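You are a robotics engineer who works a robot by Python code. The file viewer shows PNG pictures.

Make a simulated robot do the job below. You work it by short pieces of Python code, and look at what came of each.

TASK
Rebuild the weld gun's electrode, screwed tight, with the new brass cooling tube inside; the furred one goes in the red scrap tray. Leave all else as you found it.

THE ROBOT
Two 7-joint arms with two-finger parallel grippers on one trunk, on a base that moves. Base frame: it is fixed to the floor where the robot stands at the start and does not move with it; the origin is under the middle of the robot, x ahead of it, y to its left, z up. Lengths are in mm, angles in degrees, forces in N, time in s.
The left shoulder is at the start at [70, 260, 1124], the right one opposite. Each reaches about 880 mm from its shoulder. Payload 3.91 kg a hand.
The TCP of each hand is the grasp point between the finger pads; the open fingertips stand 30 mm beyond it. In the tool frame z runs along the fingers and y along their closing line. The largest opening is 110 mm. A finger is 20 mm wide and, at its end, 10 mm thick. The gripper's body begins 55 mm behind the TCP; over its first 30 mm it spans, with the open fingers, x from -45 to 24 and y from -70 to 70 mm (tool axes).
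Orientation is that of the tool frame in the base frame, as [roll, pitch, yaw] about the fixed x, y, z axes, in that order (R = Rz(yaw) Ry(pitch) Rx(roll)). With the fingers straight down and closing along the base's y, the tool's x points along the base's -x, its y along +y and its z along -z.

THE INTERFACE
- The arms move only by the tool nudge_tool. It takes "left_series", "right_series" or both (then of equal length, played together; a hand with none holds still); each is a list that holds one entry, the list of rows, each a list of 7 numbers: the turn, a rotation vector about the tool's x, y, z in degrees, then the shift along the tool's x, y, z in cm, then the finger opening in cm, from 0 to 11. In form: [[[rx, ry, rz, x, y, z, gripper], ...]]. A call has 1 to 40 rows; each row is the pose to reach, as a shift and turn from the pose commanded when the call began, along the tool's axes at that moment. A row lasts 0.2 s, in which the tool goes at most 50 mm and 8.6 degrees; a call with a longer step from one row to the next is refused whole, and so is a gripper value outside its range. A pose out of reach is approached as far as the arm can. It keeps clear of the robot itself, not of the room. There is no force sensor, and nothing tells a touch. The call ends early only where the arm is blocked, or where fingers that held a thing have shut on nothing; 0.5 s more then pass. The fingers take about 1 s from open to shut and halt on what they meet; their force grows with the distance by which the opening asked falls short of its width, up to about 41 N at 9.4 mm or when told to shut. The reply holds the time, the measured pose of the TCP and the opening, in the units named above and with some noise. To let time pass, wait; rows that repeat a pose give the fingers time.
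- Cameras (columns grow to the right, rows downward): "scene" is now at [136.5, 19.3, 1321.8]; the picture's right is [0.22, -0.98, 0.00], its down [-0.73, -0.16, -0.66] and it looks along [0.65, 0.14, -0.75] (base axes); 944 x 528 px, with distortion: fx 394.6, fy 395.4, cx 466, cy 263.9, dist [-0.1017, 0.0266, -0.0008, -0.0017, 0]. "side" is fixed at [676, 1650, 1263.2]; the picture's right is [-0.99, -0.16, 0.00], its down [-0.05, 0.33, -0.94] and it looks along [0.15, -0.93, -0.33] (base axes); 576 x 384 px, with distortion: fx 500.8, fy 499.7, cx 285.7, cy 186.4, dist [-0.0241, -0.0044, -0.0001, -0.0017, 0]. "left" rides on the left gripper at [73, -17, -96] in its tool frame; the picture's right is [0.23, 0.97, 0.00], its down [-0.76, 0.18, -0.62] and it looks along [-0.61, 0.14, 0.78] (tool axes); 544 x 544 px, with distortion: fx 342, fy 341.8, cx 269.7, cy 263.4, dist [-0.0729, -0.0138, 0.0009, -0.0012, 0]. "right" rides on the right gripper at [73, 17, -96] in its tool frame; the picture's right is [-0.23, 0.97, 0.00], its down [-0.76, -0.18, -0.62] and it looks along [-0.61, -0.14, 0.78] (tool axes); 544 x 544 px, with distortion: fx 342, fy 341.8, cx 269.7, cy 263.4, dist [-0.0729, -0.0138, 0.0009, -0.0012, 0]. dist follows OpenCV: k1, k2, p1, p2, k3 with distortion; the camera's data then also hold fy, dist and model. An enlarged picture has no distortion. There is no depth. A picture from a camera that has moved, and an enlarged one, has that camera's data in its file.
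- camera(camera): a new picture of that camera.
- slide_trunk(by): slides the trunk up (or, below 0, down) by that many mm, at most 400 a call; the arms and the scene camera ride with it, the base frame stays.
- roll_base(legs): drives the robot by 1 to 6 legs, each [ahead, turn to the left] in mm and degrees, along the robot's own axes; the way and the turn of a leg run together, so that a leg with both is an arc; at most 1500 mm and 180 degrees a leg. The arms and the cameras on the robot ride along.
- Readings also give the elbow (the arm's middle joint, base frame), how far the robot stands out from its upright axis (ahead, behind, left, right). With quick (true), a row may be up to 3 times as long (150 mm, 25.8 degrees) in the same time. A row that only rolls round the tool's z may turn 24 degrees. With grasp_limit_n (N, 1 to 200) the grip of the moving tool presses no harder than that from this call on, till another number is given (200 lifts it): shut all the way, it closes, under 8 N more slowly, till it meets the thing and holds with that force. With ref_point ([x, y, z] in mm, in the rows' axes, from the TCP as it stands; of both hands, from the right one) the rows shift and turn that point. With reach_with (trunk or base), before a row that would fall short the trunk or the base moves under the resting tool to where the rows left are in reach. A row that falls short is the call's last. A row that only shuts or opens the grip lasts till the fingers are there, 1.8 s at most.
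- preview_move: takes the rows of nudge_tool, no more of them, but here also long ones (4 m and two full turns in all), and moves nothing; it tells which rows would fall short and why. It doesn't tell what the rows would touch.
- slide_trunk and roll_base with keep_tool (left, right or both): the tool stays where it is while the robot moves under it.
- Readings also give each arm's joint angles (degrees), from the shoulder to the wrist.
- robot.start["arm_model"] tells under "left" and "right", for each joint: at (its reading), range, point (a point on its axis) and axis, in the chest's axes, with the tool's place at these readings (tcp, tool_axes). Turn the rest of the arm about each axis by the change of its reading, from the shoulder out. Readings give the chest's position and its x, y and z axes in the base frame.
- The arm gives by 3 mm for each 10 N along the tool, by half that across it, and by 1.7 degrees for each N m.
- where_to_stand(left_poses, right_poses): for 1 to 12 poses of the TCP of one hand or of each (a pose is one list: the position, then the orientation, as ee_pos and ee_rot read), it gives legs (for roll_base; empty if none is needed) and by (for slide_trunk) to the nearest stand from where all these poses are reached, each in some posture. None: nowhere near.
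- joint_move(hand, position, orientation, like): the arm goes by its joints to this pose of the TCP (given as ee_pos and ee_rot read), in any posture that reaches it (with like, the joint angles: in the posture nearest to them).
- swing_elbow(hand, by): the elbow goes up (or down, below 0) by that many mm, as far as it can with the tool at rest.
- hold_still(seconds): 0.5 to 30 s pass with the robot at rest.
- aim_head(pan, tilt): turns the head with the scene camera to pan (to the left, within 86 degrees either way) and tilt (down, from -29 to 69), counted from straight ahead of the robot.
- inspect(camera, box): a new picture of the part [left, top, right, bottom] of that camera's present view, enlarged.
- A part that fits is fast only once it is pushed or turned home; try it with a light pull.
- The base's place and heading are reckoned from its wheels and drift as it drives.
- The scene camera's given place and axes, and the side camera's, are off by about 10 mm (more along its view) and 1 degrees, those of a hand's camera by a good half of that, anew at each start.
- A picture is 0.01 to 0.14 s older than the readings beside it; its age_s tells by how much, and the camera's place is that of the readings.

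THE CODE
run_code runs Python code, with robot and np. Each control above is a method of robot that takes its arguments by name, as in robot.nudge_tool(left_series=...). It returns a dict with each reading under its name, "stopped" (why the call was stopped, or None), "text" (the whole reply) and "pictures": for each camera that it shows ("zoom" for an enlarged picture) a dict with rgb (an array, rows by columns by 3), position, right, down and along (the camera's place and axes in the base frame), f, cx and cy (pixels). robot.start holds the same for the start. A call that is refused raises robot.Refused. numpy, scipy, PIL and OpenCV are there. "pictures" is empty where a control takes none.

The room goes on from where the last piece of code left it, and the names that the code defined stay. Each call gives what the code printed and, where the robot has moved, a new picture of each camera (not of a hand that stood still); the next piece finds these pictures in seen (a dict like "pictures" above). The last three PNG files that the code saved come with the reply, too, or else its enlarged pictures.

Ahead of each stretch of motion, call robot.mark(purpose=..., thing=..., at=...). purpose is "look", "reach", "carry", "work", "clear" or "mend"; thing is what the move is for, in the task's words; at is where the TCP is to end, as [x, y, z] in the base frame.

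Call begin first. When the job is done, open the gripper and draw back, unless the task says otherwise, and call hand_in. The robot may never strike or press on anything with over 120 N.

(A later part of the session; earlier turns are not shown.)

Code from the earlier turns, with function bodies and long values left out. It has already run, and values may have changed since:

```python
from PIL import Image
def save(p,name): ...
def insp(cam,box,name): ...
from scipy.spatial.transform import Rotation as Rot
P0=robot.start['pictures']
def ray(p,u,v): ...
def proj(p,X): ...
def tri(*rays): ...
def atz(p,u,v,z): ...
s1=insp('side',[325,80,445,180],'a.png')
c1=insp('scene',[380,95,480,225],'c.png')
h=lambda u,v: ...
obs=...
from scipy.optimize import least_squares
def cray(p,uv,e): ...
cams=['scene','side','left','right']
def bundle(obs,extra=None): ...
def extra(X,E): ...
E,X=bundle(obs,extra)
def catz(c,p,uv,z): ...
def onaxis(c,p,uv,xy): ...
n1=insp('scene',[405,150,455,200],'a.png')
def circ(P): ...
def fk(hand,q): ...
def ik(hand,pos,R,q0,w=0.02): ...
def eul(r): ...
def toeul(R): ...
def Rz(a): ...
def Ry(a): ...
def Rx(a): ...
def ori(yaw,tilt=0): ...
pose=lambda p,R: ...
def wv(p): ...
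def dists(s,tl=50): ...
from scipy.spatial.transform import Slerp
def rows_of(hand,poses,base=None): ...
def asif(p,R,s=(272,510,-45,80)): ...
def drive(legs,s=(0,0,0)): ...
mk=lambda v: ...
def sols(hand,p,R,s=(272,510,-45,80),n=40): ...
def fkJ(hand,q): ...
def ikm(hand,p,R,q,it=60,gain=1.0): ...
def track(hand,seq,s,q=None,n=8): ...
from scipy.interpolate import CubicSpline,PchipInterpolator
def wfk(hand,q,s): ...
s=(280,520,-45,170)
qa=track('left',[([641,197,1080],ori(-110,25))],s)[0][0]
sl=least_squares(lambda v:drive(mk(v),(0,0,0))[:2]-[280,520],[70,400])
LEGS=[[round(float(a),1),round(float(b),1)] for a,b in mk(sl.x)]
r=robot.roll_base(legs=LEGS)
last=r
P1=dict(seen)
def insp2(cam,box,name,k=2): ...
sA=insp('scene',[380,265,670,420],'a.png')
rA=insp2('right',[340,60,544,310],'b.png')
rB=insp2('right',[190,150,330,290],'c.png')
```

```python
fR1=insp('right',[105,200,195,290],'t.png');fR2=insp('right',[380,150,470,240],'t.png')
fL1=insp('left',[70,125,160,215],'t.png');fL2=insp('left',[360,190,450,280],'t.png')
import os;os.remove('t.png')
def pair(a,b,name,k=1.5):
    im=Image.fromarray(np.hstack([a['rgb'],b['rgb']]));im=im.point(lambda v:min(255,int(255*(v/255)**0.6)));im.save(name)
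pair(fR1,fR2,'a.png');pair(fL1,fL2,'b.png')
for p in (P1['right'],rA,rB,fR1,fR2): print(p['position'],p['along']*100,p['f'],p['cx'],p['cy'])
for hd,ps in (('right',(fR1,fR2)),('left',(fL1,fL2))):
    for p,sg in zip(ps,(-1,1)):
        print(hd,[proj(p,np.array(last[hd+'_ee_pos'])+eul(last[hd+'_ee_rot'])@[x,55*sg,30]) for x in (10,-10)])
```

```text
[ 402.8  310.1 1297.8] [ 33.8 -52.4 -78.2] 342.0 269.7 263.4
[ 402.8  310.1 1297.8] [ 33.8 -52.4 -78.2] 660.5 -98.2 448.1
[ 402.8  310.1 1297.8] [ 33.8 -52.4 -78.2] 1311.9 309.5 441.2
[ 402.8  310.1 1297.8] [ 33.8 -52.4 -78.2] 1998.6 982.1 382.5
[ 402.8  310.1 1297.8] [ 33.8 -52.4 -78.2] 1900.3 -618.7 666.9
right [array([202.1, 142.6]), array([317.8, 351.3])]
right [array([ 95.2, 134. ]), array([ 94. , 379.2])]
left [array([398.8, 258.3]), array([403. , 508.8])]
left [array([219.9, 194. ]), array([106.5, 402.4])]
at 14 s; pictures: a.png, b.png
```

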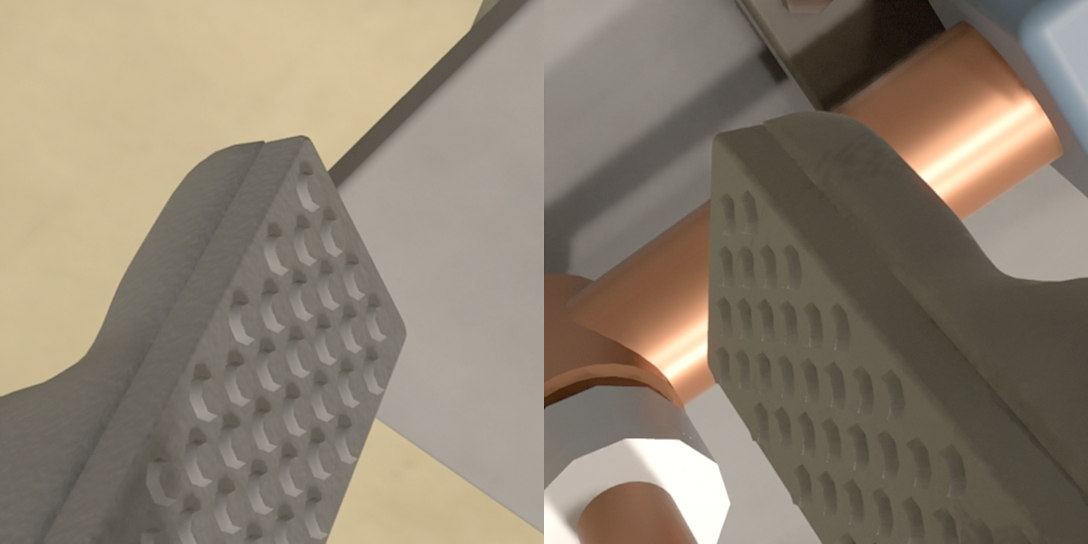

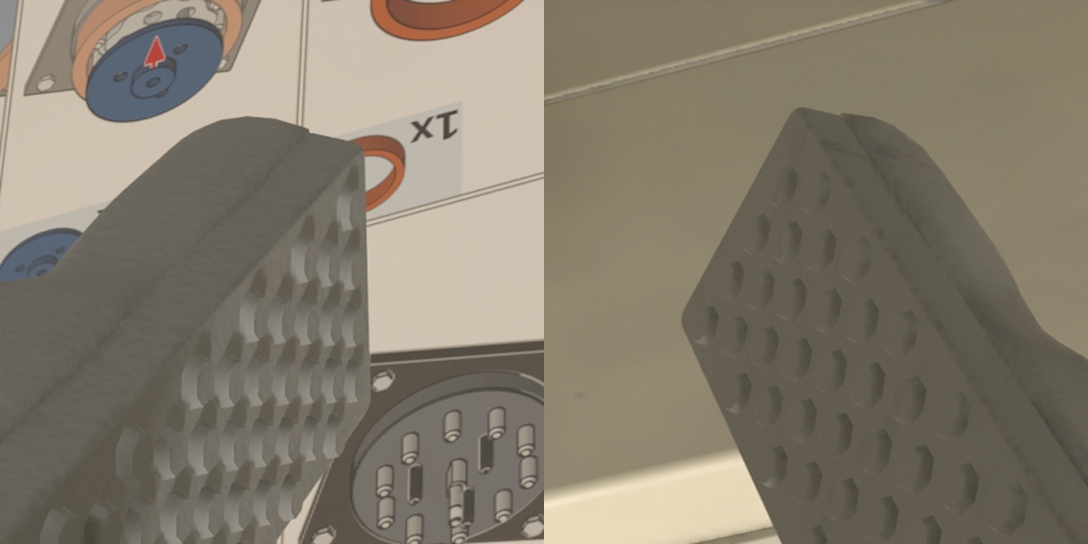

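```python
def camB(p): return np.array([p['right'],p['down'],p['along']]).T
CT={}
for hd in ('left','right'):
    L=[]
    for rd,pp in ((robot.start,P0),(last,P1)):
        R=eul(rd[hd+'_ee_rot']);L.append((R.T@(pp[hd]['position']-rd[hd+'_ee_pos']),R.T@camB(pp[hd])))
        print(hd,L[-1][0],(L[-1][1].T*100).ravel())
    CT[hd]=(np.mean([l[0] for l in L],0),Rot.from_matrix([l[1] for l in L]).mean().as_matrix())
def toolpic(hd,p):
    q={k:v for k,v in p.items()};q['position']=CT[hd][0];q['right'],q['down'],q['along']=CT[hd][1].T;return q
OB=[]  # name, cam, view, pic, uv
for k,o in obs.items():
    if k=='tip':continue
    for c,p,uv in o: OB.append((k,c,c+'0',p,uv))
def add(c,view,p,d,k=1):
    for n,uv in d.items(): OB.append((n,c,view,p,h(*uv) if k==2 else uv))
add('scene','scene1',sA,dict(bb_near=(175,313),bb_far=(152.5,233),pb_nl=(100,419),pb_nr=(277,367),ring=(569,392.5),rivL=(692,369),bnl=(742,387),bfl=(698,313),bnr=(910,331),hole=(848.5,307.5)))
add('right','right1',rA,dict(bb_near=(695,411),bb_far=(759,533),pb_nl=(721,198),pb_nr=(420,421)),2)
add('right','right1',rB,dict(ring=(933,248),rivL=(624,452),bnl=(492,456),bfl=(655,605),bnr=(136,762),bfr=(298,889),hole=(291.5,766),tube=(474,816)),2)
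# centre of the cap's dome
add('scene','scene0',c1,dict(dome=(445,57)));add('side','side0',s1,dict(dome=(517,67)),2);add('scene','scene1',sA,dict(dome=(450,65)));add('right','right1',rA,dict(dome=(398,1000)),2)
FING=[('right',fR1,(306,134),1,-1),('right',fR1,(408,331),-1,-1),('right',fR2,(170,133),1,1),('right',fR2,(163,364),-1,1),
('left',fL1,(363,146),1,-1),('left',fL1,(371,405),-1,-1),('left',fL2,(255,105),1,1),('left',fL2,(136,321),-1,1)]
FING=[(c,toolpic(c,p),uv,a,b) for c,p,uv,a,b in FING]
def bundle2(show=True):
    global E,X,V,DR
    keys=sorted({o[0] for o in OB});views=sorted({o[2] for o in OB})
    pre=[]
    for n,c,v,p,uv in OB:
        o,d=ray(p,*uv);B=camB(p);pre.append((keys.index(n),cams.index(c),views.index(v),o,B,B.T@d,p['f'],v.endswith('0') and v[-2].isalpha()))
    ki,ci,vi,O,B,dc,ff,old=[np.array(a) for a in zip(*pre)]
    X0=np.array([X[k] if k in X else tri(*[cray(o[3],o[4],E[o[1]]) for o in OB if o[0]==k])[0] for k in keys])
    nv=len(views)
    def un(x): return x[:24].reshape(4,6),x[24:27],x[27:30],x[30:30+6*nv].reshape(-1,6),x[30+6*nv:].reshape(-1,3)
    def f(x,det=False):
        e,dr,fg,vv,Xs=un(x);ee=e[ci]+vv[vi]
        o=O+np.einsum('nij,nj->ni',B,ee[:,:3]);d=np.einsum('nij,nj->ni',B,Rot.from_rotvec(np.radians(ee[:,3:])).apply(dc))
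        Rd=Rz(dr[2]);c0=np.array([288,522,0.])
        o[old]=(o[old]-c0)@Rd.T+c0+[dr[0],dr[1],0];d[old]=d[old]@Rd.T
        v=Xs[ki]-o;L=np.linalg.norm(v,axis=1);cr=np.cross(v,d)
        rf=[]
        for c,p,uv,a,b in FING:
            oo,dd=cray(p,uv,e[cams.index(c)]);rf.append(np.cross(np.array([a*(10+fg[0]),b*(55+fg[1]),30+fg[2]])-oo,dd))
        if det: return np.linalg.norm(cr,axis=1),np.linalg.norm(rf,axis=1)
        return np.r_[(e/np.array([[6,6,10,.6,.6,.6]]*2+[[4,4,6,.4,.4,.4]]*2)).ravel(),dr/[15,15,1.5],fg/[1,.5,1],(vv/[.4,.4,.4,.07,.07,.07]).ravel(),(cr/np.hypot(L*.7/ff,.1)[:,None]).ravel(),np.ravel(rf)/.2,extra(dict(zip(keys,Xs)),None)]
    s=least_squares(f,np.r_[np.concatenate([E[c] for c in cams]),np.zeros(6+6*nv),X0.ravel()],loss='soft_l1',f_scale=2)
    e,DR,fg,vv,Xs=un(s.x);E=dict(zip(cams,e));X=dict(zip(keys,Xs));V=dict(zip(views,vv))
    res,rf=f(s.x,True)
    with np.printoptions(precision=2):
        print(E,'drift',DR,'fing',fg,rf)
        print('views',{k:v for k,v in V.items()})
    if show:
        for i,k in enumerate(keys): print(k,X[k],res[ki==i])
bundle2()
```

```text
left [ 73.5 -16.8 -94.4] [ 22.7  97.4   0.1 -76.2  17.9 -62.2 -60.6  14.1  78.3]
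left [ 72.  -16.  -95.4] [ 22.7  97.4   0.  -76.2  17.8 -62.3 -60.7  14.1  78.2]
right [ 73.2  18.4 -96.5] [-22.6  97.4   0.3 -76.3 -17.5 -62.2 -60.6 -14.3  78.3]
right [ 73.5  18.4 -96.3] [-22.4  97.5  -0.2 -76.  -17.6 -62.5 -60.9 -13.9  78.1]
{'scene': array([ 7.06,  4.  , -5.81,  0.02, -0.67,  0.23]), 'side': array([2.82, 3.69, 9.14, 0.15, 0.17, 0.06]), 'left': array([-0.37,  5.42,  6.11, -0.63,  0.15, -0.06]), 'right': array([-5.48,  2.82, -2.96,  0.57, -0.21, -0.16])} drift [ 2.14 -0.19  0.49] fing [-0.41  0.08  0.08] [0.09 0.07 0.05 0.09 0.05 0.06 0.1  0.14]
views {'left0': array([-0.04,  0.12,  0.01, -0.02,  0.  ,  0.  ]), 'right0': array([ 0.11, -0.08, -0.05,  0.01,  0.02, -0.01]), 'right1': array([-0.08, -0.02,  0.02,  0.01, -0.02, -0.01]), 'scene0': array([ 0.1 ,  0.07, -0.01, -0.01,  0.01, -0.01]), 'scene1': array([-0.07, -0.05, -0.  ,  0.01, -0.02,  0.01]), 'side0': array([0.01, 0.02, 0.01, 0.  , 0.  , 0.  ])}
bb_far [703.7 326.8 944.4] [0.2 0.2 0.1 0.1 0.1]
bb_near [658.8 338.  944.3] [0.2 0.2 0.6 0.1 0.1]
bfl [545.1  87.8 879.1] [0.  0.2 0.3 0.1 0.1]
bfr [521.   -8.7 879.4] [0.1 0.1 0.7 0.1]
bnl [502.7  98.2 879.1] [0.3 0.2 0.5 0.3 0.3]
bnr [479.    1.8 879.3] [0.3 0.5 0.2 0.8 0.1]
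d1 [691.1 609.5 867.3] [0.1 0.5]
d2 [734.9 783.2 867.4] [0.4 1.1]
dome [ 647.2  196.7 1053.4] [0.2 0.3 0.2 0.2]
hole [505.4  17.7 879.4] [0.1 0.1 0.1 0.2]
knob [ 774.7 1144.3  878.2] [0.  0.1]
pb_nl [661.5 385.5 874.7] [0.3 0.2 0.4 0.1 0.1]
pb_nr [638.4 294.3 874.7] [0.2 0.2 0.2 0.2]
ring [550.1 170.1 867.6] [0.3 0.1 0.1 0.4 0.1]
rivL [527.  104.9 864.1] [0.1 0.6 0.4 0.3 0. ]
rivR [497.  -15.3 864.1] [0.1 0.1]
trayNL [1091.5 1125.8  889.7] [0.3 0. ]
trayNR [1044.7 1011.9  889. ] [0.5 0.1]
tube [518.6  72.1 947.7] [0.1 0.4 0.1]
at 14 s; pictures: none, as the robot has not moved
```

```python
CMD={hd:[np.array(last[hd+'_ee_pos'],float),ori(-44.15),110.] for hd in ('left','right')}
def unwrap(rows):
    prev=np.zeros(3)
    for r in rows:
        v=np.array(r[:3]);n=np.linalg.norm(v)
        if n>1e-6: v=min([v*(n+360*k)/n for k in (-1,0,1)],key=lambda c:np.linalg.norm(c-prev))
        r[:3]=[float(a) for a in v];prev=v
    return rows
LOG=[]
def run(free=True,quiet=False,**kw):
    global last
    plans={hd:kw.pop(hd) for hd in ('left','right') if hd in kw}
    r=robot.nudge_tool(**{hd+'_series':[unwrap(rows_of(hd,ps))] for hd,ps in plans.items()},**kw);last=r
    if r['stopped']: print('STOPPED',r['text'])
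    for hd,ps in plans.items():
        p,R,g=ps[-1];p=np.array(p,float);mp=np.array(r[hd+'_ee_pos']);mR=eul(r[hd+'_ee_rot'])
        dv=Rot.from_matrix(mR@R.T).as_rotvec()
        LOG.append((r['t'],hd,p,R,mp,mR,r[hd+'_width']))
        print(hd,'t',r['t'],'pos',mp,'err',mp-p,'rot err',np.degrees(dv).round(2).tolist(),'w',r[hd+'_width'],'q',r[hd+'_joint angles'],'chest z',r['chest position'][2])
        if r['stopped']: CMD[hd]=[mp,mR,g]
        elif free: CMD[hd]=[p+.4*(mp-p),Rot.from_rotvec(.4*dv).as_matrix()@R,g]
        else: CMD[hd]=[p,R,g]
    return r
def ease(n,a=.25):
    t=(np.arange(n)+.5)/n;v=np.minimum(1,np.minimum(t,1-t)/a);return np.cumsum(v)/v.sum()
def yawof(R): return np.degrees(np.arctan2(-R[0,1],R[1,1]))
G=X['dome'][:2].copy()
p0=CMD['right'][0];p1=np.r_[G,1105]
ps=[(np.r_[p0[:2]+(p1-p0)[:2]*t,p0[2]+(p1[2]-p0[2])*t**2],ori(-44.15-(365-44.15)*t),110-50*t) for t in ease(18,.2)]
print(robot.preview_move(right_series=[unwrap(rows_of('right',ps))])['text'])
robot.mark(purpose='reach',thing="weld gun's electrode",at=[float(G[0]),float(G[1]),1012])
r=run(right=ps);print(r['text'])
```

```text
every row is in reach
Traceback (most recent call last):
  File "code19", line 32, in <module>
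    r=run(right=ps);print(r['text'])
  File "code19", line 13, in run
    r=robot.nudge_tool(**{hd+'_series':[unwrap(rows_of(hd,ps))] for hd,ps in plans.items()},**kw);last=r
Refused: row 2 steps farther than a row can; nothing moved
at 14 s; pictures: scene, side
```

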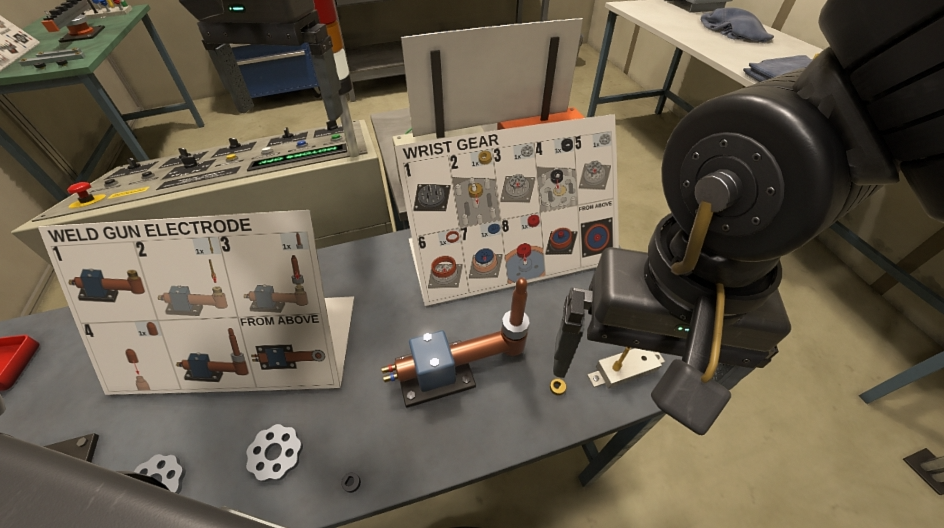

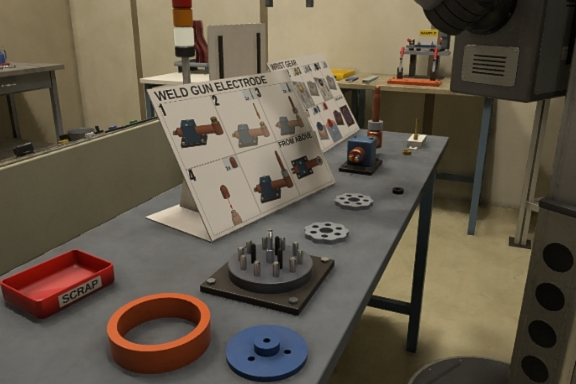

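```python
ps=[(np.r_[p0[:2]+(p1-p0)[:2]*t,p0[2]+(p1[2]-p0[2])*t**2],ori(-44.15-(365-44.15)*t),110-50*t) for t in ease(22,.2)]
r=run(right=ps,quick=True);print(r['text'])
def around(cam,Xw,half,name,k=2):
    p=robot.camera(camera=cam)['pictures'][cam]
    u,v=cproj(cam,p,Xw);H,W=p['rgb'].shape[:2]
    box=[int(max(0,u-half)),int(max(0,v-half)),int(min(W,u+half)),int(min(H,v+half))]
    return insp2(cam,box,name,k)
def cpic(cam,p,e=None):
    e=E[cam] if e is None else e
    q=dict(p);B=camB(p);q['position']=p['position']+B@e[:3];q['right'],q['down'],q['along']=(B@Rot.from_rotvec(np.radians(e[3:])).as_matrix()).T;return q
def cproj(cam,p,Xw): return proj(cpic(cam,p),Xw)
rC=around('right',[*G,958],50,'a.png')
sB=around('side',[*G,1060],45,'b.png')
```

```text
right t 18.4 pos [ 649.1  196.5 1106.2] err [ 1.9 -0.2  1.2] rot err [0.21, 0.08, -0.4] w 61.1 q [112.9, -3.1, -106.3, 91.8, -71.7, 22.5, 146.4] chest z 1284.1
t: 18.4
left_ee_pos: [865.7, 393.8, 1300.4]
left_ee_rot: [-180.0, 0.0, 135.9]
left_width: 110.0
left_joint angles: [143.2, 30.8, -126.5, 94.3, -83.9, 43.1, 141.0]
left_elbow: [792.0, 631.3, 1546.2]
right_ee_pos: [649.1, 196.5, 1106.2]
right_ee_rot: [179.8, -0.1, 174.6]
right_width: 61.1
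right_joint angles: [112.9, -3.1, -106.3, 91.8, -71.7, 22.5, 146.4]
right_elbow: [441.6, 80.5, 1422.4]
right joints allow a turn about the tool's z of: [30.0, -270.0]
trunk travel left (down, up): [-795.0, 145.0]
robot x, y, heading: [290.7, 520.6, -44.1]
stands out: [558.0, 284.0, 515.0, 323.0]
chest position: [288.3, 519.9, 1284.1]
chest axes: [[0.7181, -0.6959, -0.0001], [0.6959, 0.7181, -0.0002], [0.0002, 0.0001, 1.0]]
head pan, tilt: [12.6, 48.4]
at 18 s; pictures: scene, right, side, a.png, b.png
```

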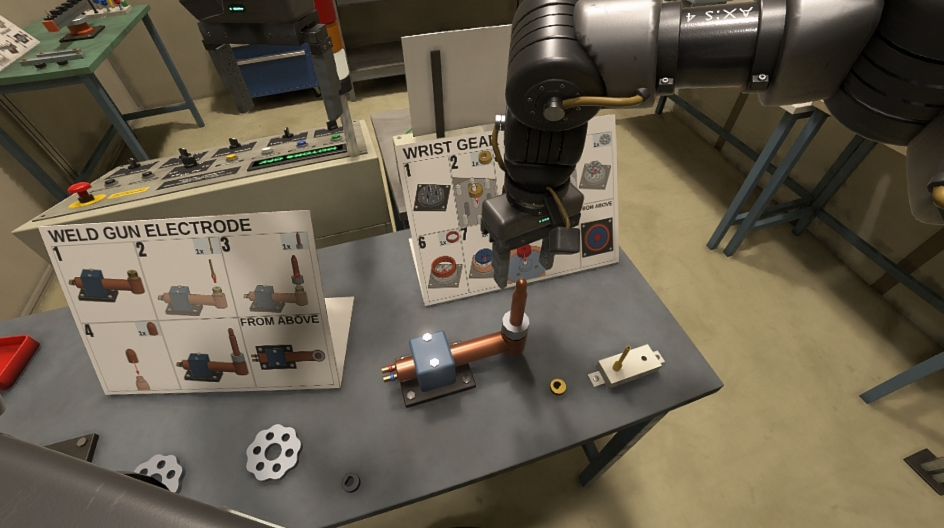

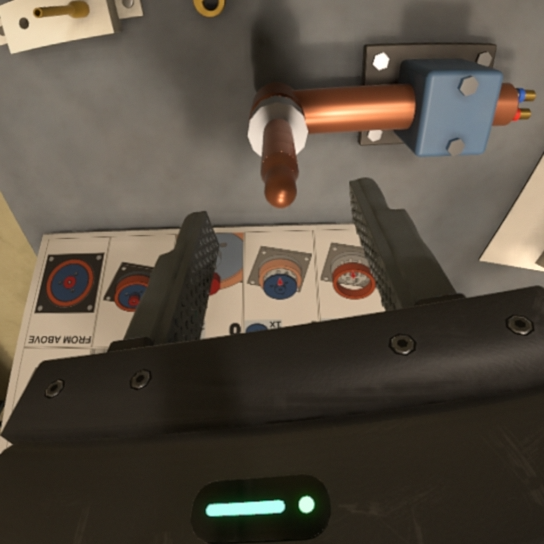

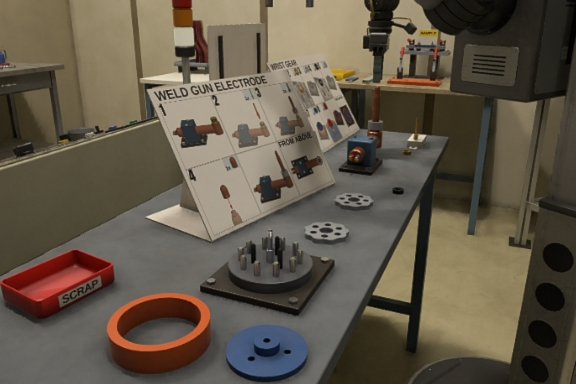

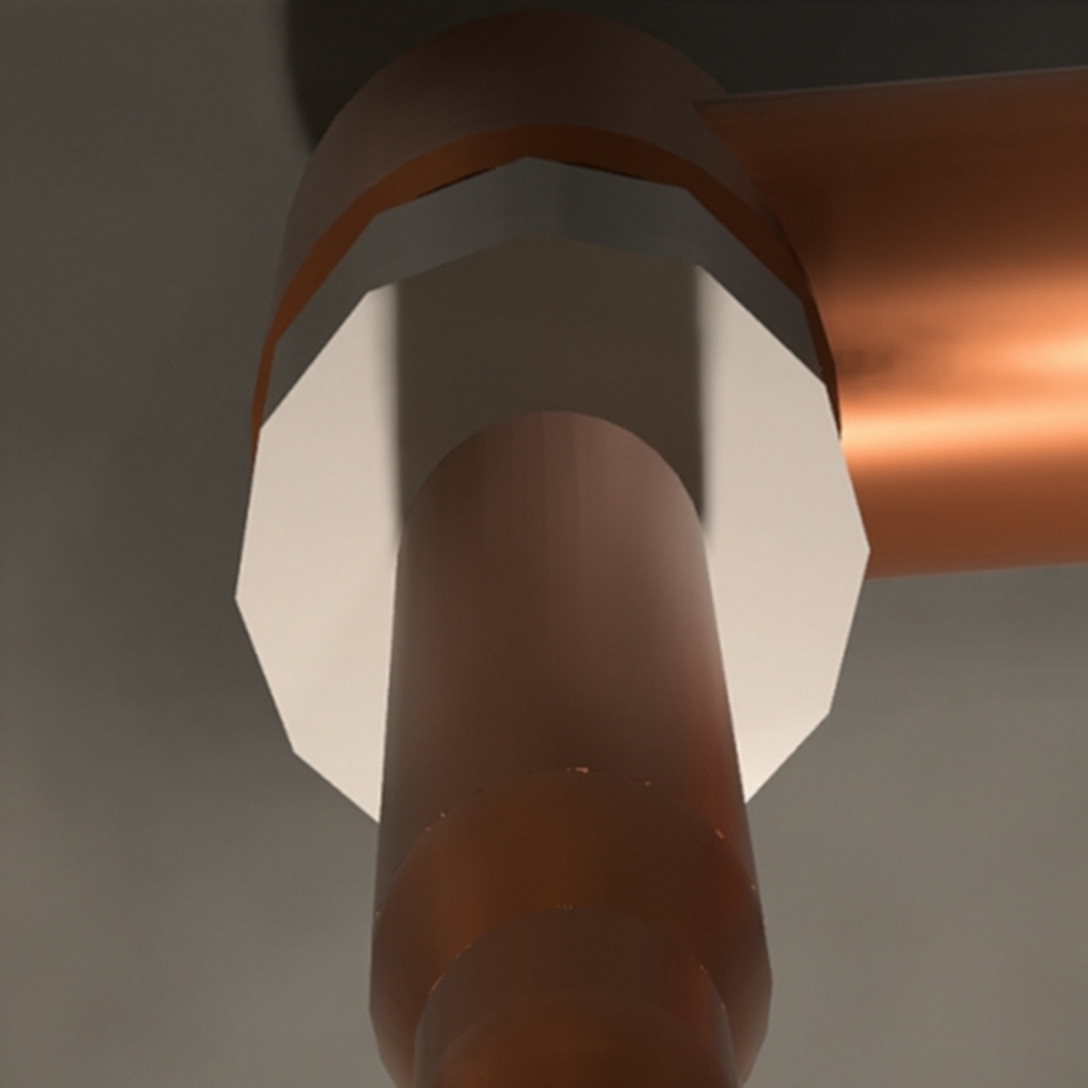

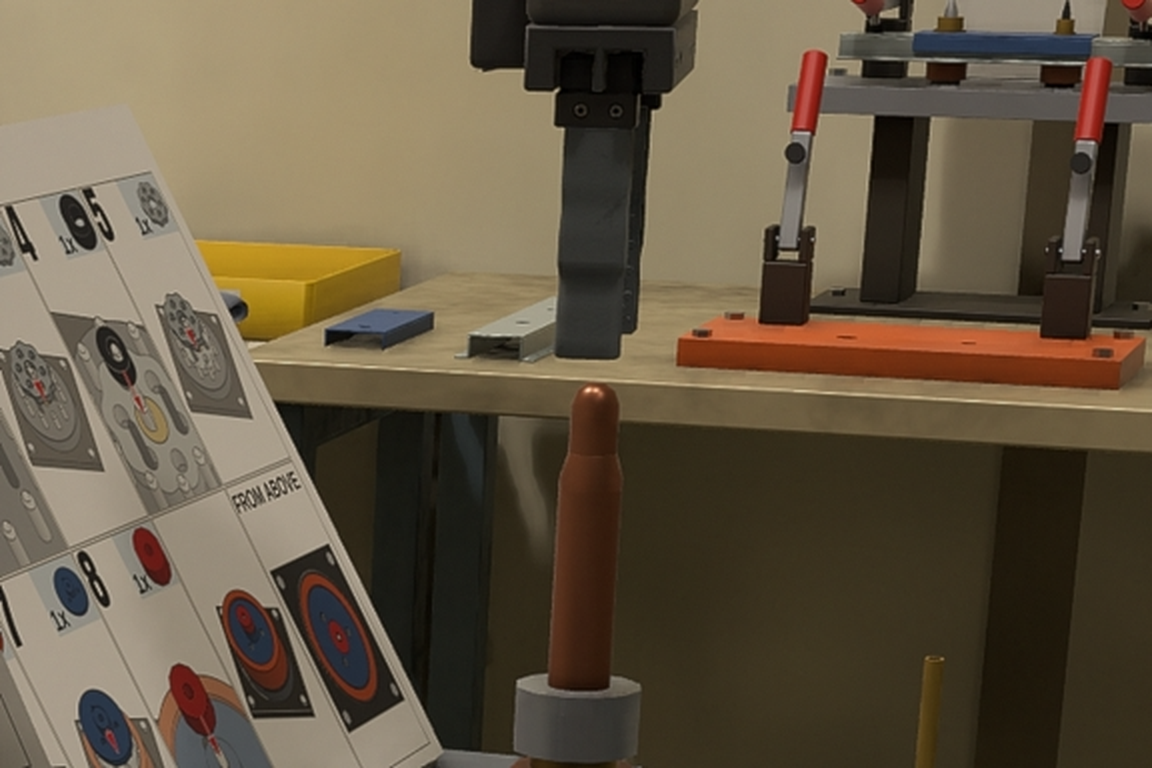

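```python
def nutfit(cam,p,uvs,z=958.5,k=2):
    pts=np.array([catz(cam,p,h(*q) if k==2 else q,z) for q in uvs]);c,rr=circ(pts)
    a=np.degrees(np.arctan2(*(pts[:,:2]-c).T[::-1]));print('centre',c,'r %.2f'%rr,'ang',a%30);return a
uvs=[(294,752),(236,598),(260,432),(368,291),(527,233),(697,264),(826,385),(869,550),(830,711)]
a=nutfit('right',rC,uvs)
nm=lambda a:'n%02d'%(round((a-17)/30)%12)
add('right','right2',rC,{nm(x):q for x,q in zip(a,uvs)},2)
u0=[(317,153),(334,193),(381,221),(455,228),(526,213),(577,182),(595,140)]
a0=nutfit('scene',n1,u0,k=1);add('scene','scene0',n1,{nm(x):q for x,q in zip(a0,u0)})
rD=insp2('right',[250,20,500,220],'a.png')
rE=insp2('right',[0,0,150,80],'b.png')
sC=insp('scene',[490,295,545,350],'c.png')
```

```text
centre [648.2 197. ] r 21.56 ang [15.7 15.7 16.2 15.7 16.6 16.5 15.8 15.9 16.2]
centre [643.1 194.1] r 21.65 ang [16.6 16.8 15.4 16.3 16.7 16.  16.4]
at 18 s; pictures: a.png, b.png, c.png
```

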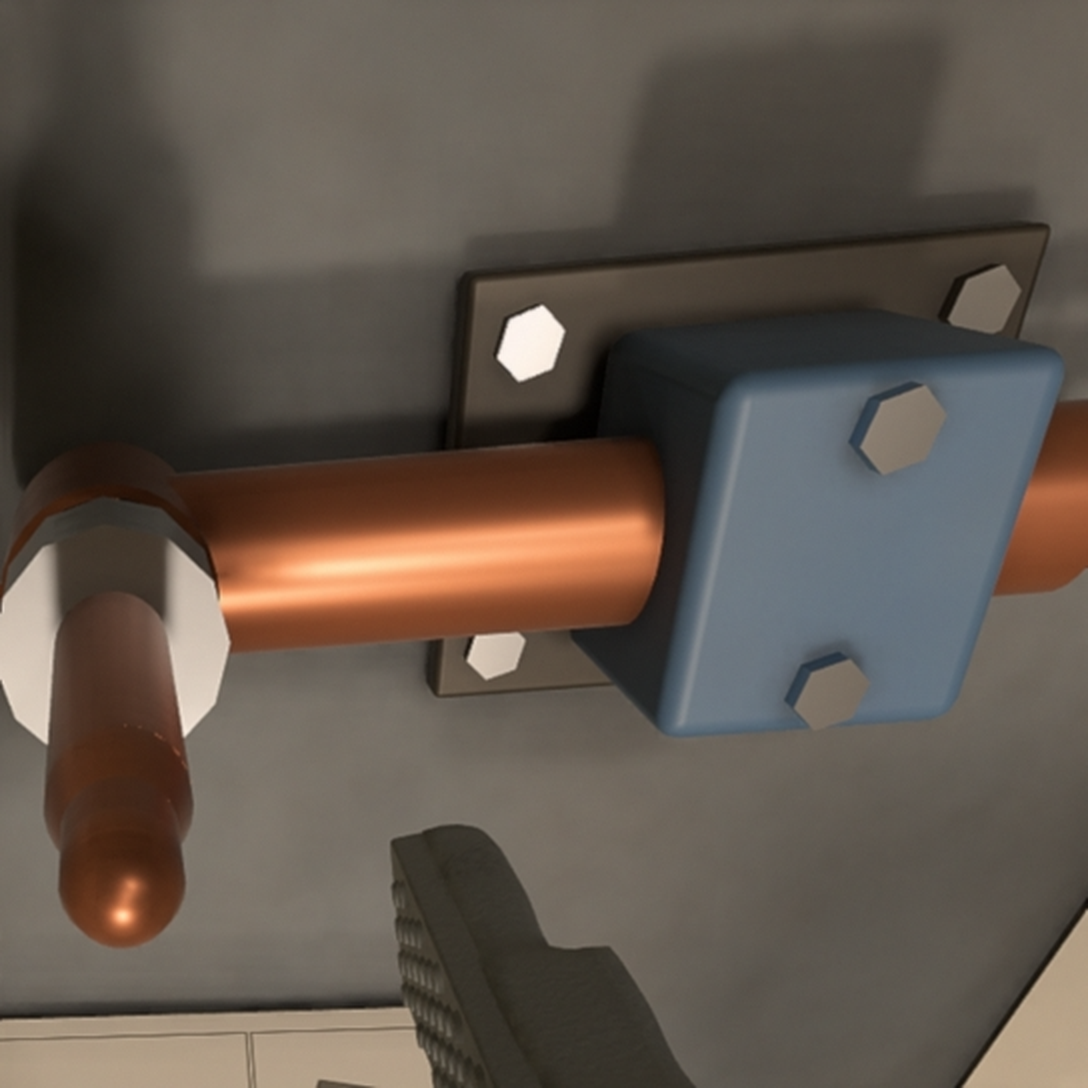

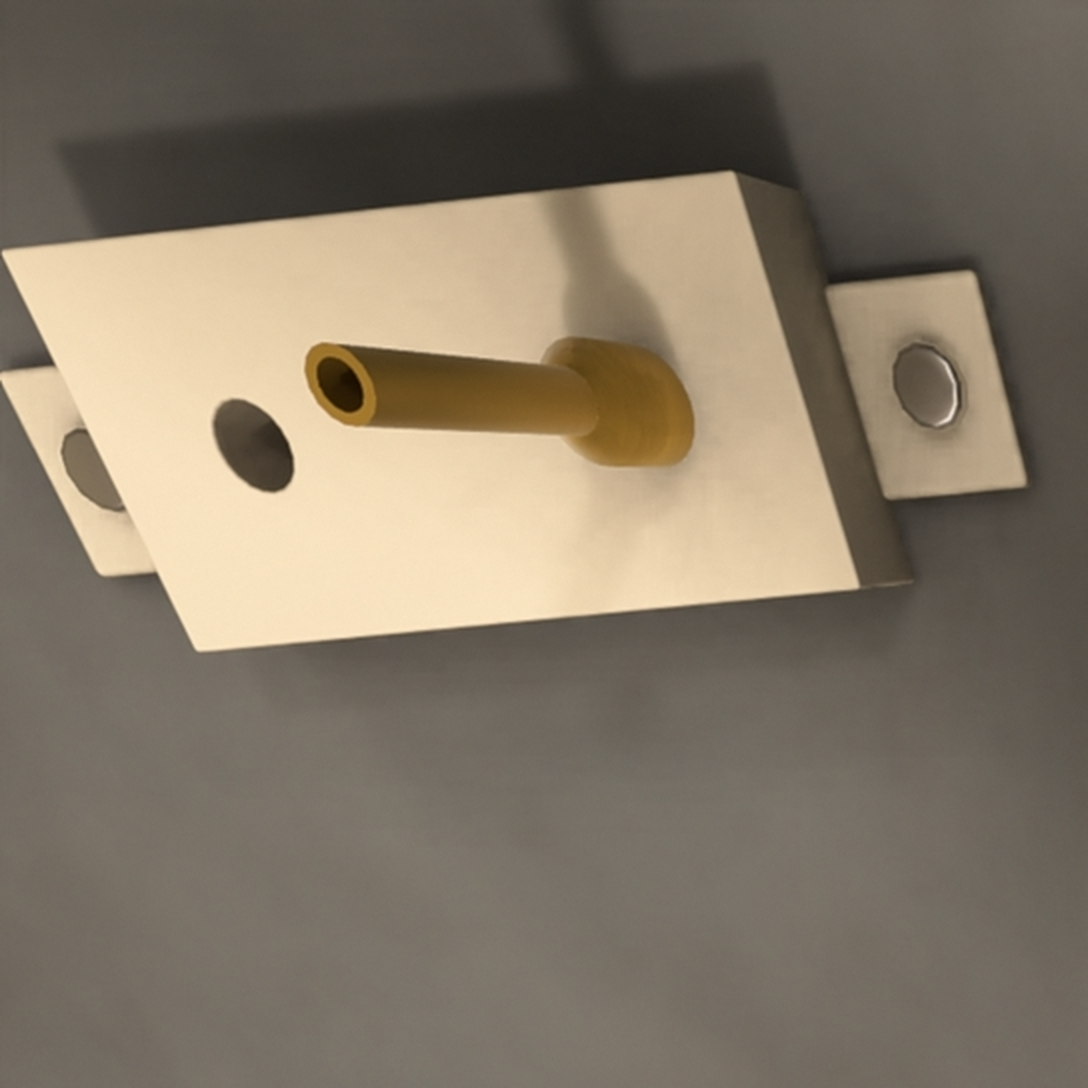

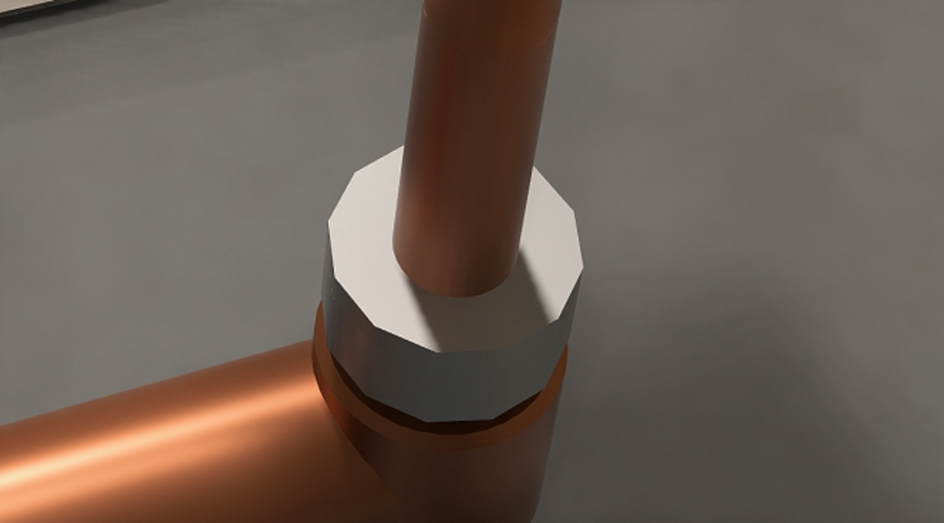

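```python
add('right','right2',rD,dict(bb_near=(903,429),bb_far=(831,693),pb_nl=(985,300),pb_nr=(532,343),dome=(122,884)),2)
add('right','right2',rE,dict(rivL=(927,384),bnl=(735,171),bfl=(860,589),bnr=(2,251),bfr=(197,652),hole=(254,445),tube=(340,384)),2)
u1=[(355,171),(328,221),(335,279),(374,325),(439,352),(508,349),(559,319),(583,266),(574,210)]
a1=nutfit('scene',sC,u1,k=1);add('scene','scene2',sC,{nm(x):q for x,q in zip(a1,u1)})
from collections import Counter
cn=Counter(o[0] for o in OB);OB[:]=[o for o in OB if cn[o[0]]>1]
bundle2()
N=np.array([X[k] for k in X if k[0]=='n']);print(circ(N),N[:,2].mean())
def toolpose(hd,p):
    R=camB(p)@CT[hd][1].T;return p['position']-R@CT[hd][0],R
print(toolpose('right',rC)[0],toeul(toolpose('right',rC)[1]))
SIDEBOX=[345,110,405,160]
side_ref=insp2('side',SIDEBOX,'a.png');scene_ref=sC
```

```text
centre [647.2 196.4] r 21.60 ang [15.6 16.2 17.1 15.8 16.9 17.4 15.7 16.4 16.5]
{'scene': array([ 7.21,  2.42, -6.07, -0.11, -0.73,  0.28]), 'side': array([ 2.2 ,  3.11,  9.25,  0.11,  0.21, -0.03]), 'left': array([-0.56,  5.48,  5.7 , -0.62,  0.21, -0.04]), 'right': array([-5.53,  2.83, -3.45,  0.55, -0.19, -0.19])} drift [2.7  0.22 0.45] fing [-0.38  0.27  0.14] [0.12 0.06 0.06 0.12 0.05 0.07 0.1  0.14]
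views {'left0': array([-0.02,  0.12,  0.02, -0.02,  0.01,  0.01]), 'right0': array([ 0.17, -0.1 , -0.07,  0.02,  0.03, -0.01]), 'right1': array([ 0.01, -0.02,  0.05,  0.04, -0.02,  0.04]), 'right2': array([-0.14, -0.06, -0.07, -0.02, -0.01, -0.07]), 'scene0': array([ 0.18,  0.1 ,  0.03, -0.03,  0.02,  0.01]), 'scene1': array([-0.06, -0.04, -0.  ,  0.01, -0.01, -0.  ]), 'scene2': array([-0.08, -0.05, -0.04,  0.02, -0.02, -0.  ]), 'side0': array([ 0.01,  0.01,  0.01,  0.  ,  0.  , -0.  ])}
bb_far [703.9 327.1 944.4] [0.3 0.1 0.1 0.1 0.2 0.3]
bb_near [659.1 338.3 944.3] [0.2 0.1 0.6 0.1 0.2 0.1]
bfl [545.2  88.3 879.4] [0.1 0.3 0.2 0.2 0.1 0.2]
bfr [520.9  -8.2 879.6] [0.2 0.1 0.6 0.1 0.2]
bnl [502.7  98.8 879.4] [0.3 0.2 0.4 0.2 0.3 0.3]
bnr [478.8   2.4 879.7] [0.2 0.6 0.2 0.8 0.1 0.2]
d1 [691.5 609.8 867.6] [0.1 0.5]
d2 [735.6 783.5 867.6] [0.4 1.1]
dome [ 647.6  196.8 1053.5] [0.2 0.4 0.2 0.4 0.1]
hole [505.2  18.2 879.8] [0.1 0.1 0.2 0.1 0.2]
knob [ 775.7 1144.5  878.6] [0.1 0.1]
n01 [662.9 212.4 958.6] [0. 0.]
n02 [653.3 217.6 957.7] [0.1 0.1]
n03 [642.1 217.6 958.4] [0.  0.1 0.1]
n04 [632.2 211.6 958.7] [0.  0.1 0.1]
n05 [626.7 201.9 959. ] [0.3 0.4 0.2]
n06 [627.1 190.8 958.7] [0.1 0.2 0.2]
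n07 [633.1 181.2 958.8] [0.1 0.1 0.1]
n08 [642.7 175.8 958.7] [0.1 0.  0.1]
n09 [653.7 176.  958.9] [0. 0.]
pb_nl [661.6 386.  874.8] [0.1 0.1 0.5 0.2 0.2 0.4]
pb_nr [638.7 294.8 874.8] [0.1 0.3 0.3 0.2 0.4]
ring [550.1 170.6 867.9] [0.3 0.1 0.1 0.4 0.1]
rivL [526.9 105.5 864.5] [0.2 0.6 0.4 0.3 0.1 0.2]
rivR [496.8 -14.7 864.5] [0. 0.]
trayNL [1092.4 1125.5  889.3] [0.3 0. ]
trayNR [1045.4 1011.7  888.6] [0.5 0.1]
tube [518.6  72.6 948.1] [0.1 0.4 0.1 0. ]
(array([647.8, 196.8]), np.float64(21.589570343612756)) 958.6060637083148
[ 648.2  196.2 1105.2] [179.9  -0.3 174.5]
at 18 s; pictures: a.png
```

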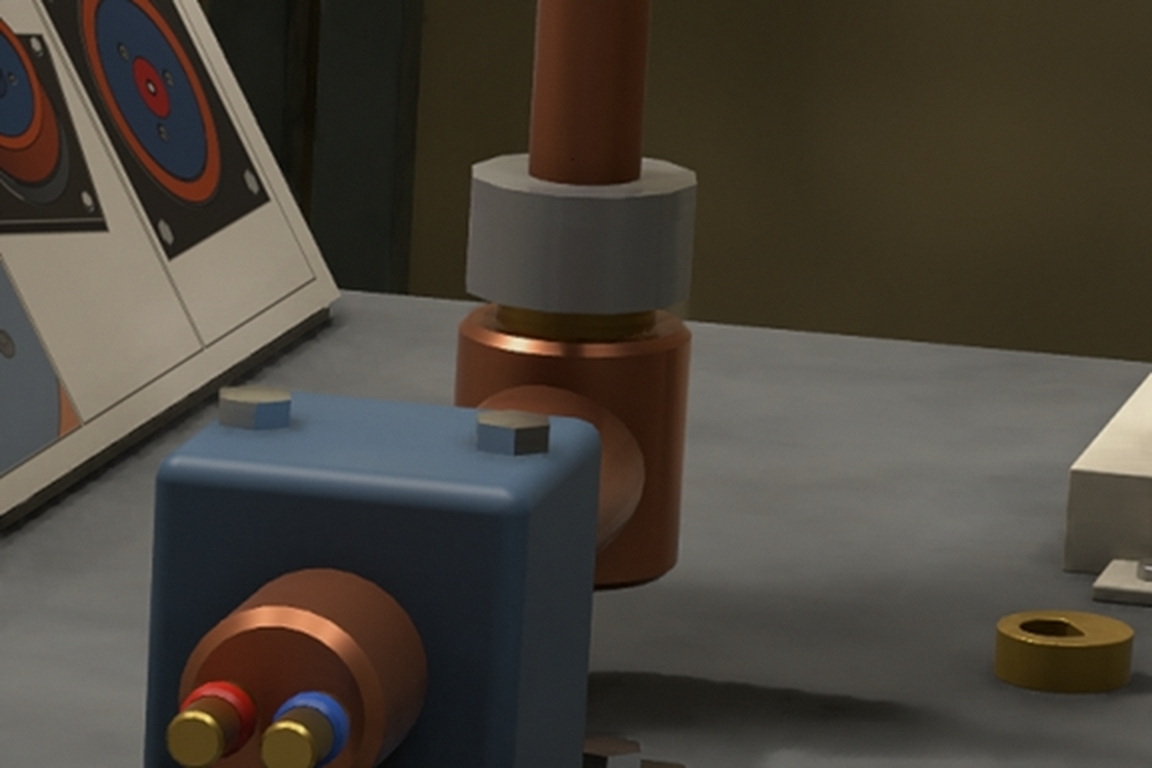

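```python
G=np.array([647.7,196.8])
CMD['right'][0]=np.array([648.3,196.4,1105.4]);CMD['right'][1]=eul([179.92,-0.1,174.65])
def line(hd,p,R,g=None,n=8,a=.3,start=None):
    p0,R0,g0=start or CMD[hd];g=g0 if g is None else g;sl=Slerp([0,1],Rot.from_matrix([R0,R]))
    return [(p0+(np.array(p,float)-p0)*t,sl(min(t,1)).as_matrix(),g0+(g-g0)*t) for t in ease(n,a)]
ZG=1013
ps=line('right',[*G,ZG],ori(-23),40,n=7)
r=run(right=ps)
r=run(right=[(np.r_[G,ZG],ori(-23),0)],free=False);print(r['text'])
g0=around('right',[*G,958],70,'a.png');print(toolpose('right',g0)[0],toeul(toolpose('right',g0)[1]))
_=around('side',[*G,1010],45,'b.png')
```

```text
right t 20.1 pos [ 647.1  196.8 1010.9] err [-0.6  0.  -2.1] rot err [-0.22, -0.01, 0.2] w 40.7 q [102.1, -4.0, -109.8, 90.9, -69.3, 11.6, 163.6] chest z 1282.9
right t 21.2 pos [ 646.8  196.8 1013.2] err [-0.9  0.   0.2] rot err [-0.13, -0.05, 0.2] w 20.5 q [102.3, -4.0, -109.6, 90.9, -69.3, 11.8, 163.6] chest z 1282.9
t: 21.2
left_ee_pos: [866.5, 393.4, 1300.8]
left_ee_rot: [-180.0, 0.0, 135.9]
left_width: 110.0
left_joint angles: [143.2, 30.7, -126.5, 94.1, -83.9, 43.3, 140.9]
left_elbow: [792.0, 631.3, 1546.2]
right_ee_pos: [646.8, 196.8, 1013.2]
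right_ee_rot: [-179.9, 0.1, 157.2]
right_width: 20.5
right_joint angles: [102.3, -4.0, -109.6, 90.9, -69.3, 11.8, 163.6]
right_elbow: [462.3, 70.4, 1353.4]
right joints allow a turn about the tool's z of: [10.0, -350.0]
trunk travel left (down, up): [-795.0, 145.0]
robot x, y, heading: [290.7, 520.6, -44.1]
stands out: [558.0, 284.0, 515.0, 323.0]
chest position: [289.1, 521.8, 1282.9]
chest axes: [[0.7182, -0.6959, -0.0001], [0.6959, 0.7182, -0.0003], [0.0003, 0.0001, 1.0]]
head pan, tilt: [12.6, 48.4]
[ 648.1  196.4 1014. ] [180.    0.2 157. ]
at 21 s; pictures: scene, right, side, a.png, b.png
```

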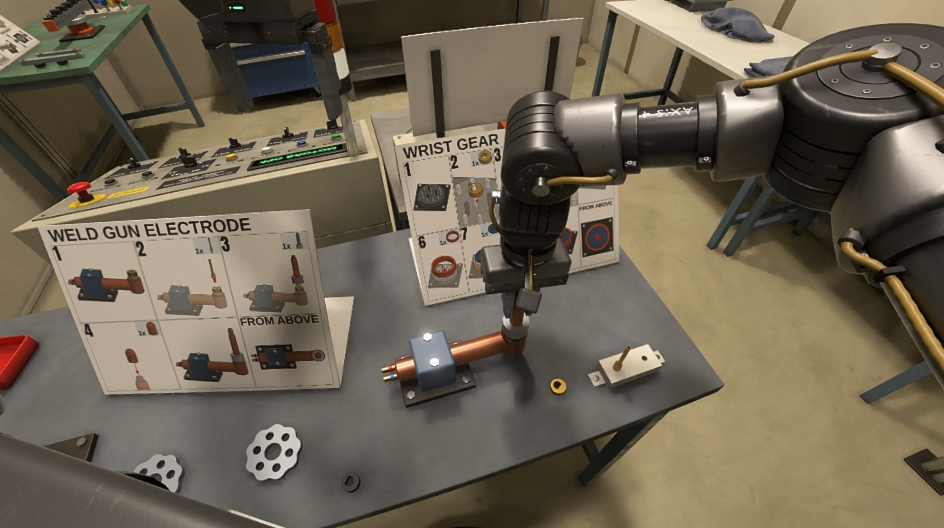

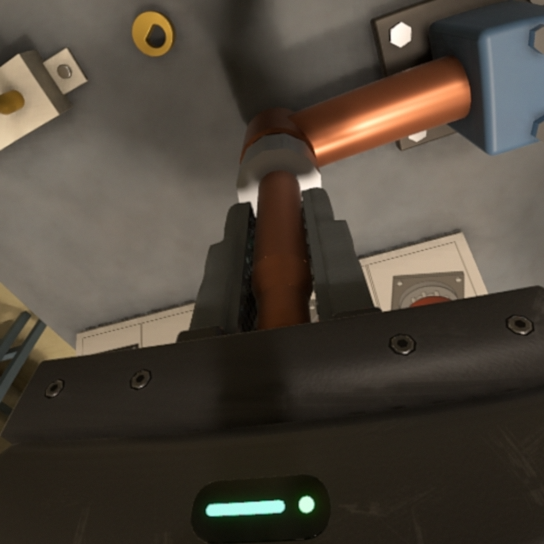

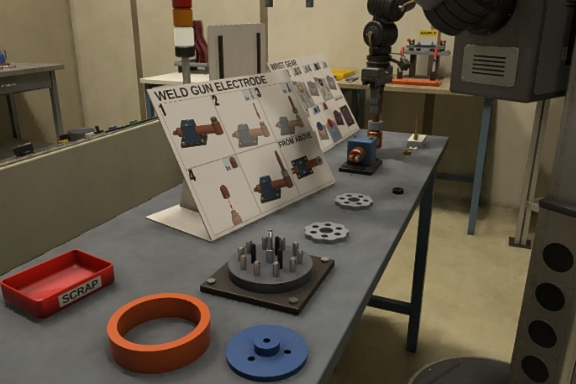

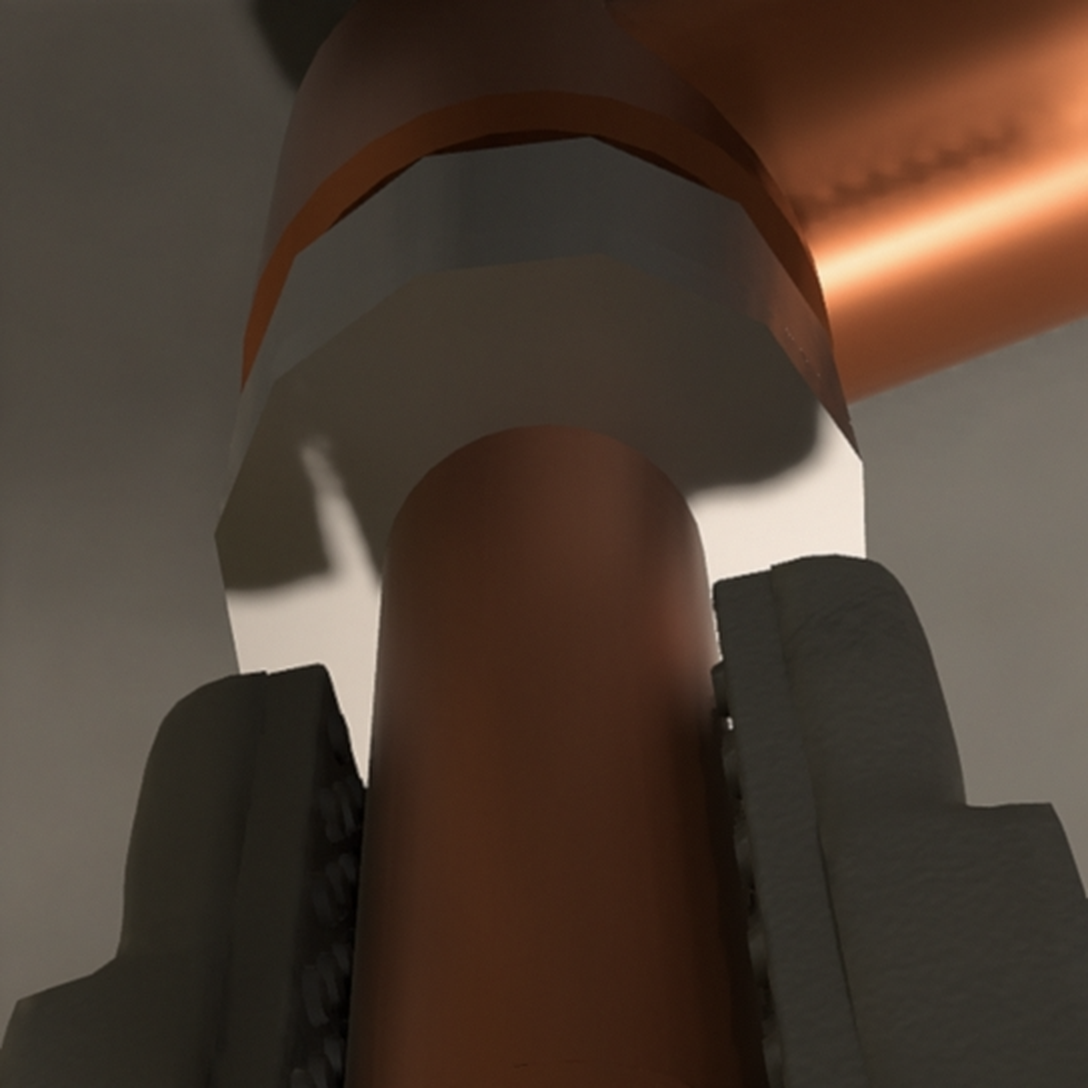

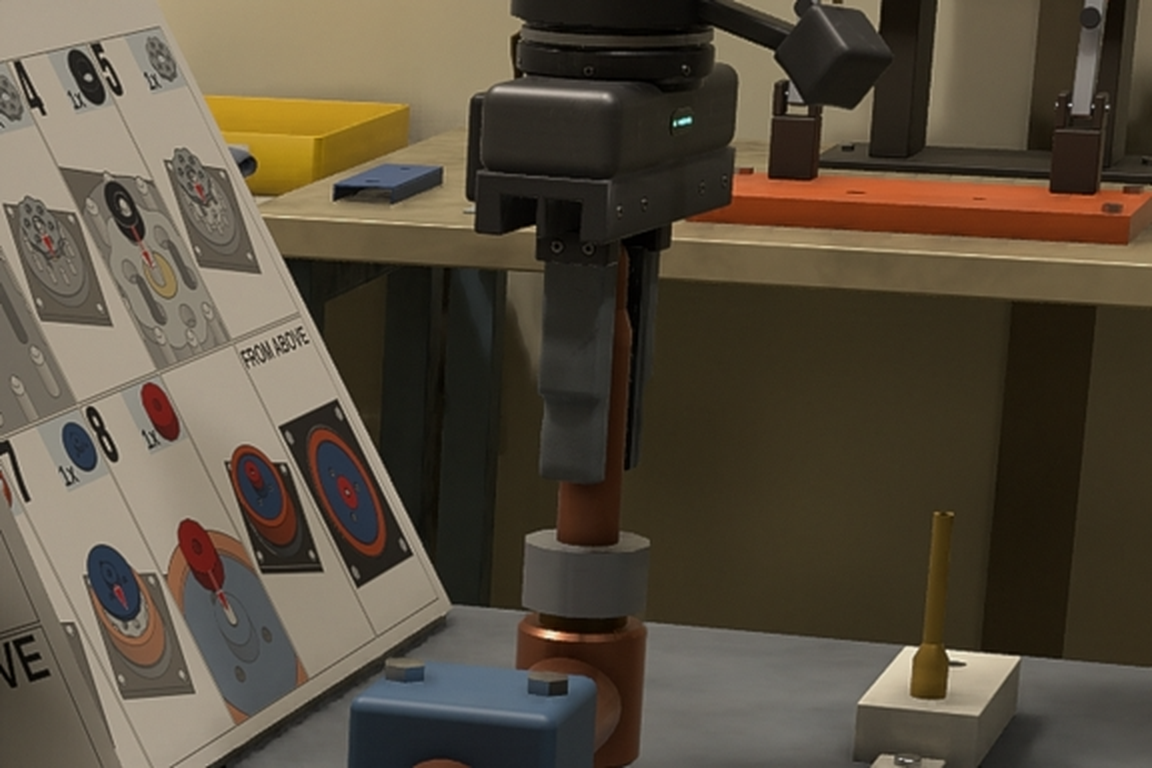

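```python
YAW=-23.
def roll(d,n,dz=0,g=0,a=.2,**kw):
    global YAW
    p=CMD['right'][0].copy();y0=YAW
    r=run(right=[(p+[0,0,dz*t],ori(y0+d*t),g) for t in ease(n,a)],free=False,**kw);YAW=y0+d;return r
RBOX=[210,110,350,250]
g0=insp('right',RBOX,'a.png')
robot.mark(purpose='work',thing="weld gun's electrode",at=[647.7,196.8,1013])
r=roll(45,6)
g1=insp('right',RBOX,'a.png');pair(g0,g1,'a.png')
_=insp2('side',SIDEBOX,'b.png')
```

```text
right t 22.8 pos [ 646.8  197.2 1013.4] err [-0.9  0.4  0.4] rot err [-0.02, -0.22, -0.0] w 20.5 q [105.5, -5.0, -114.8, 92.1, -63.1, 14.4, 121.1] chest z 1285.9
at 23 s; pictures: scene, right, side, a.png, b.png
```

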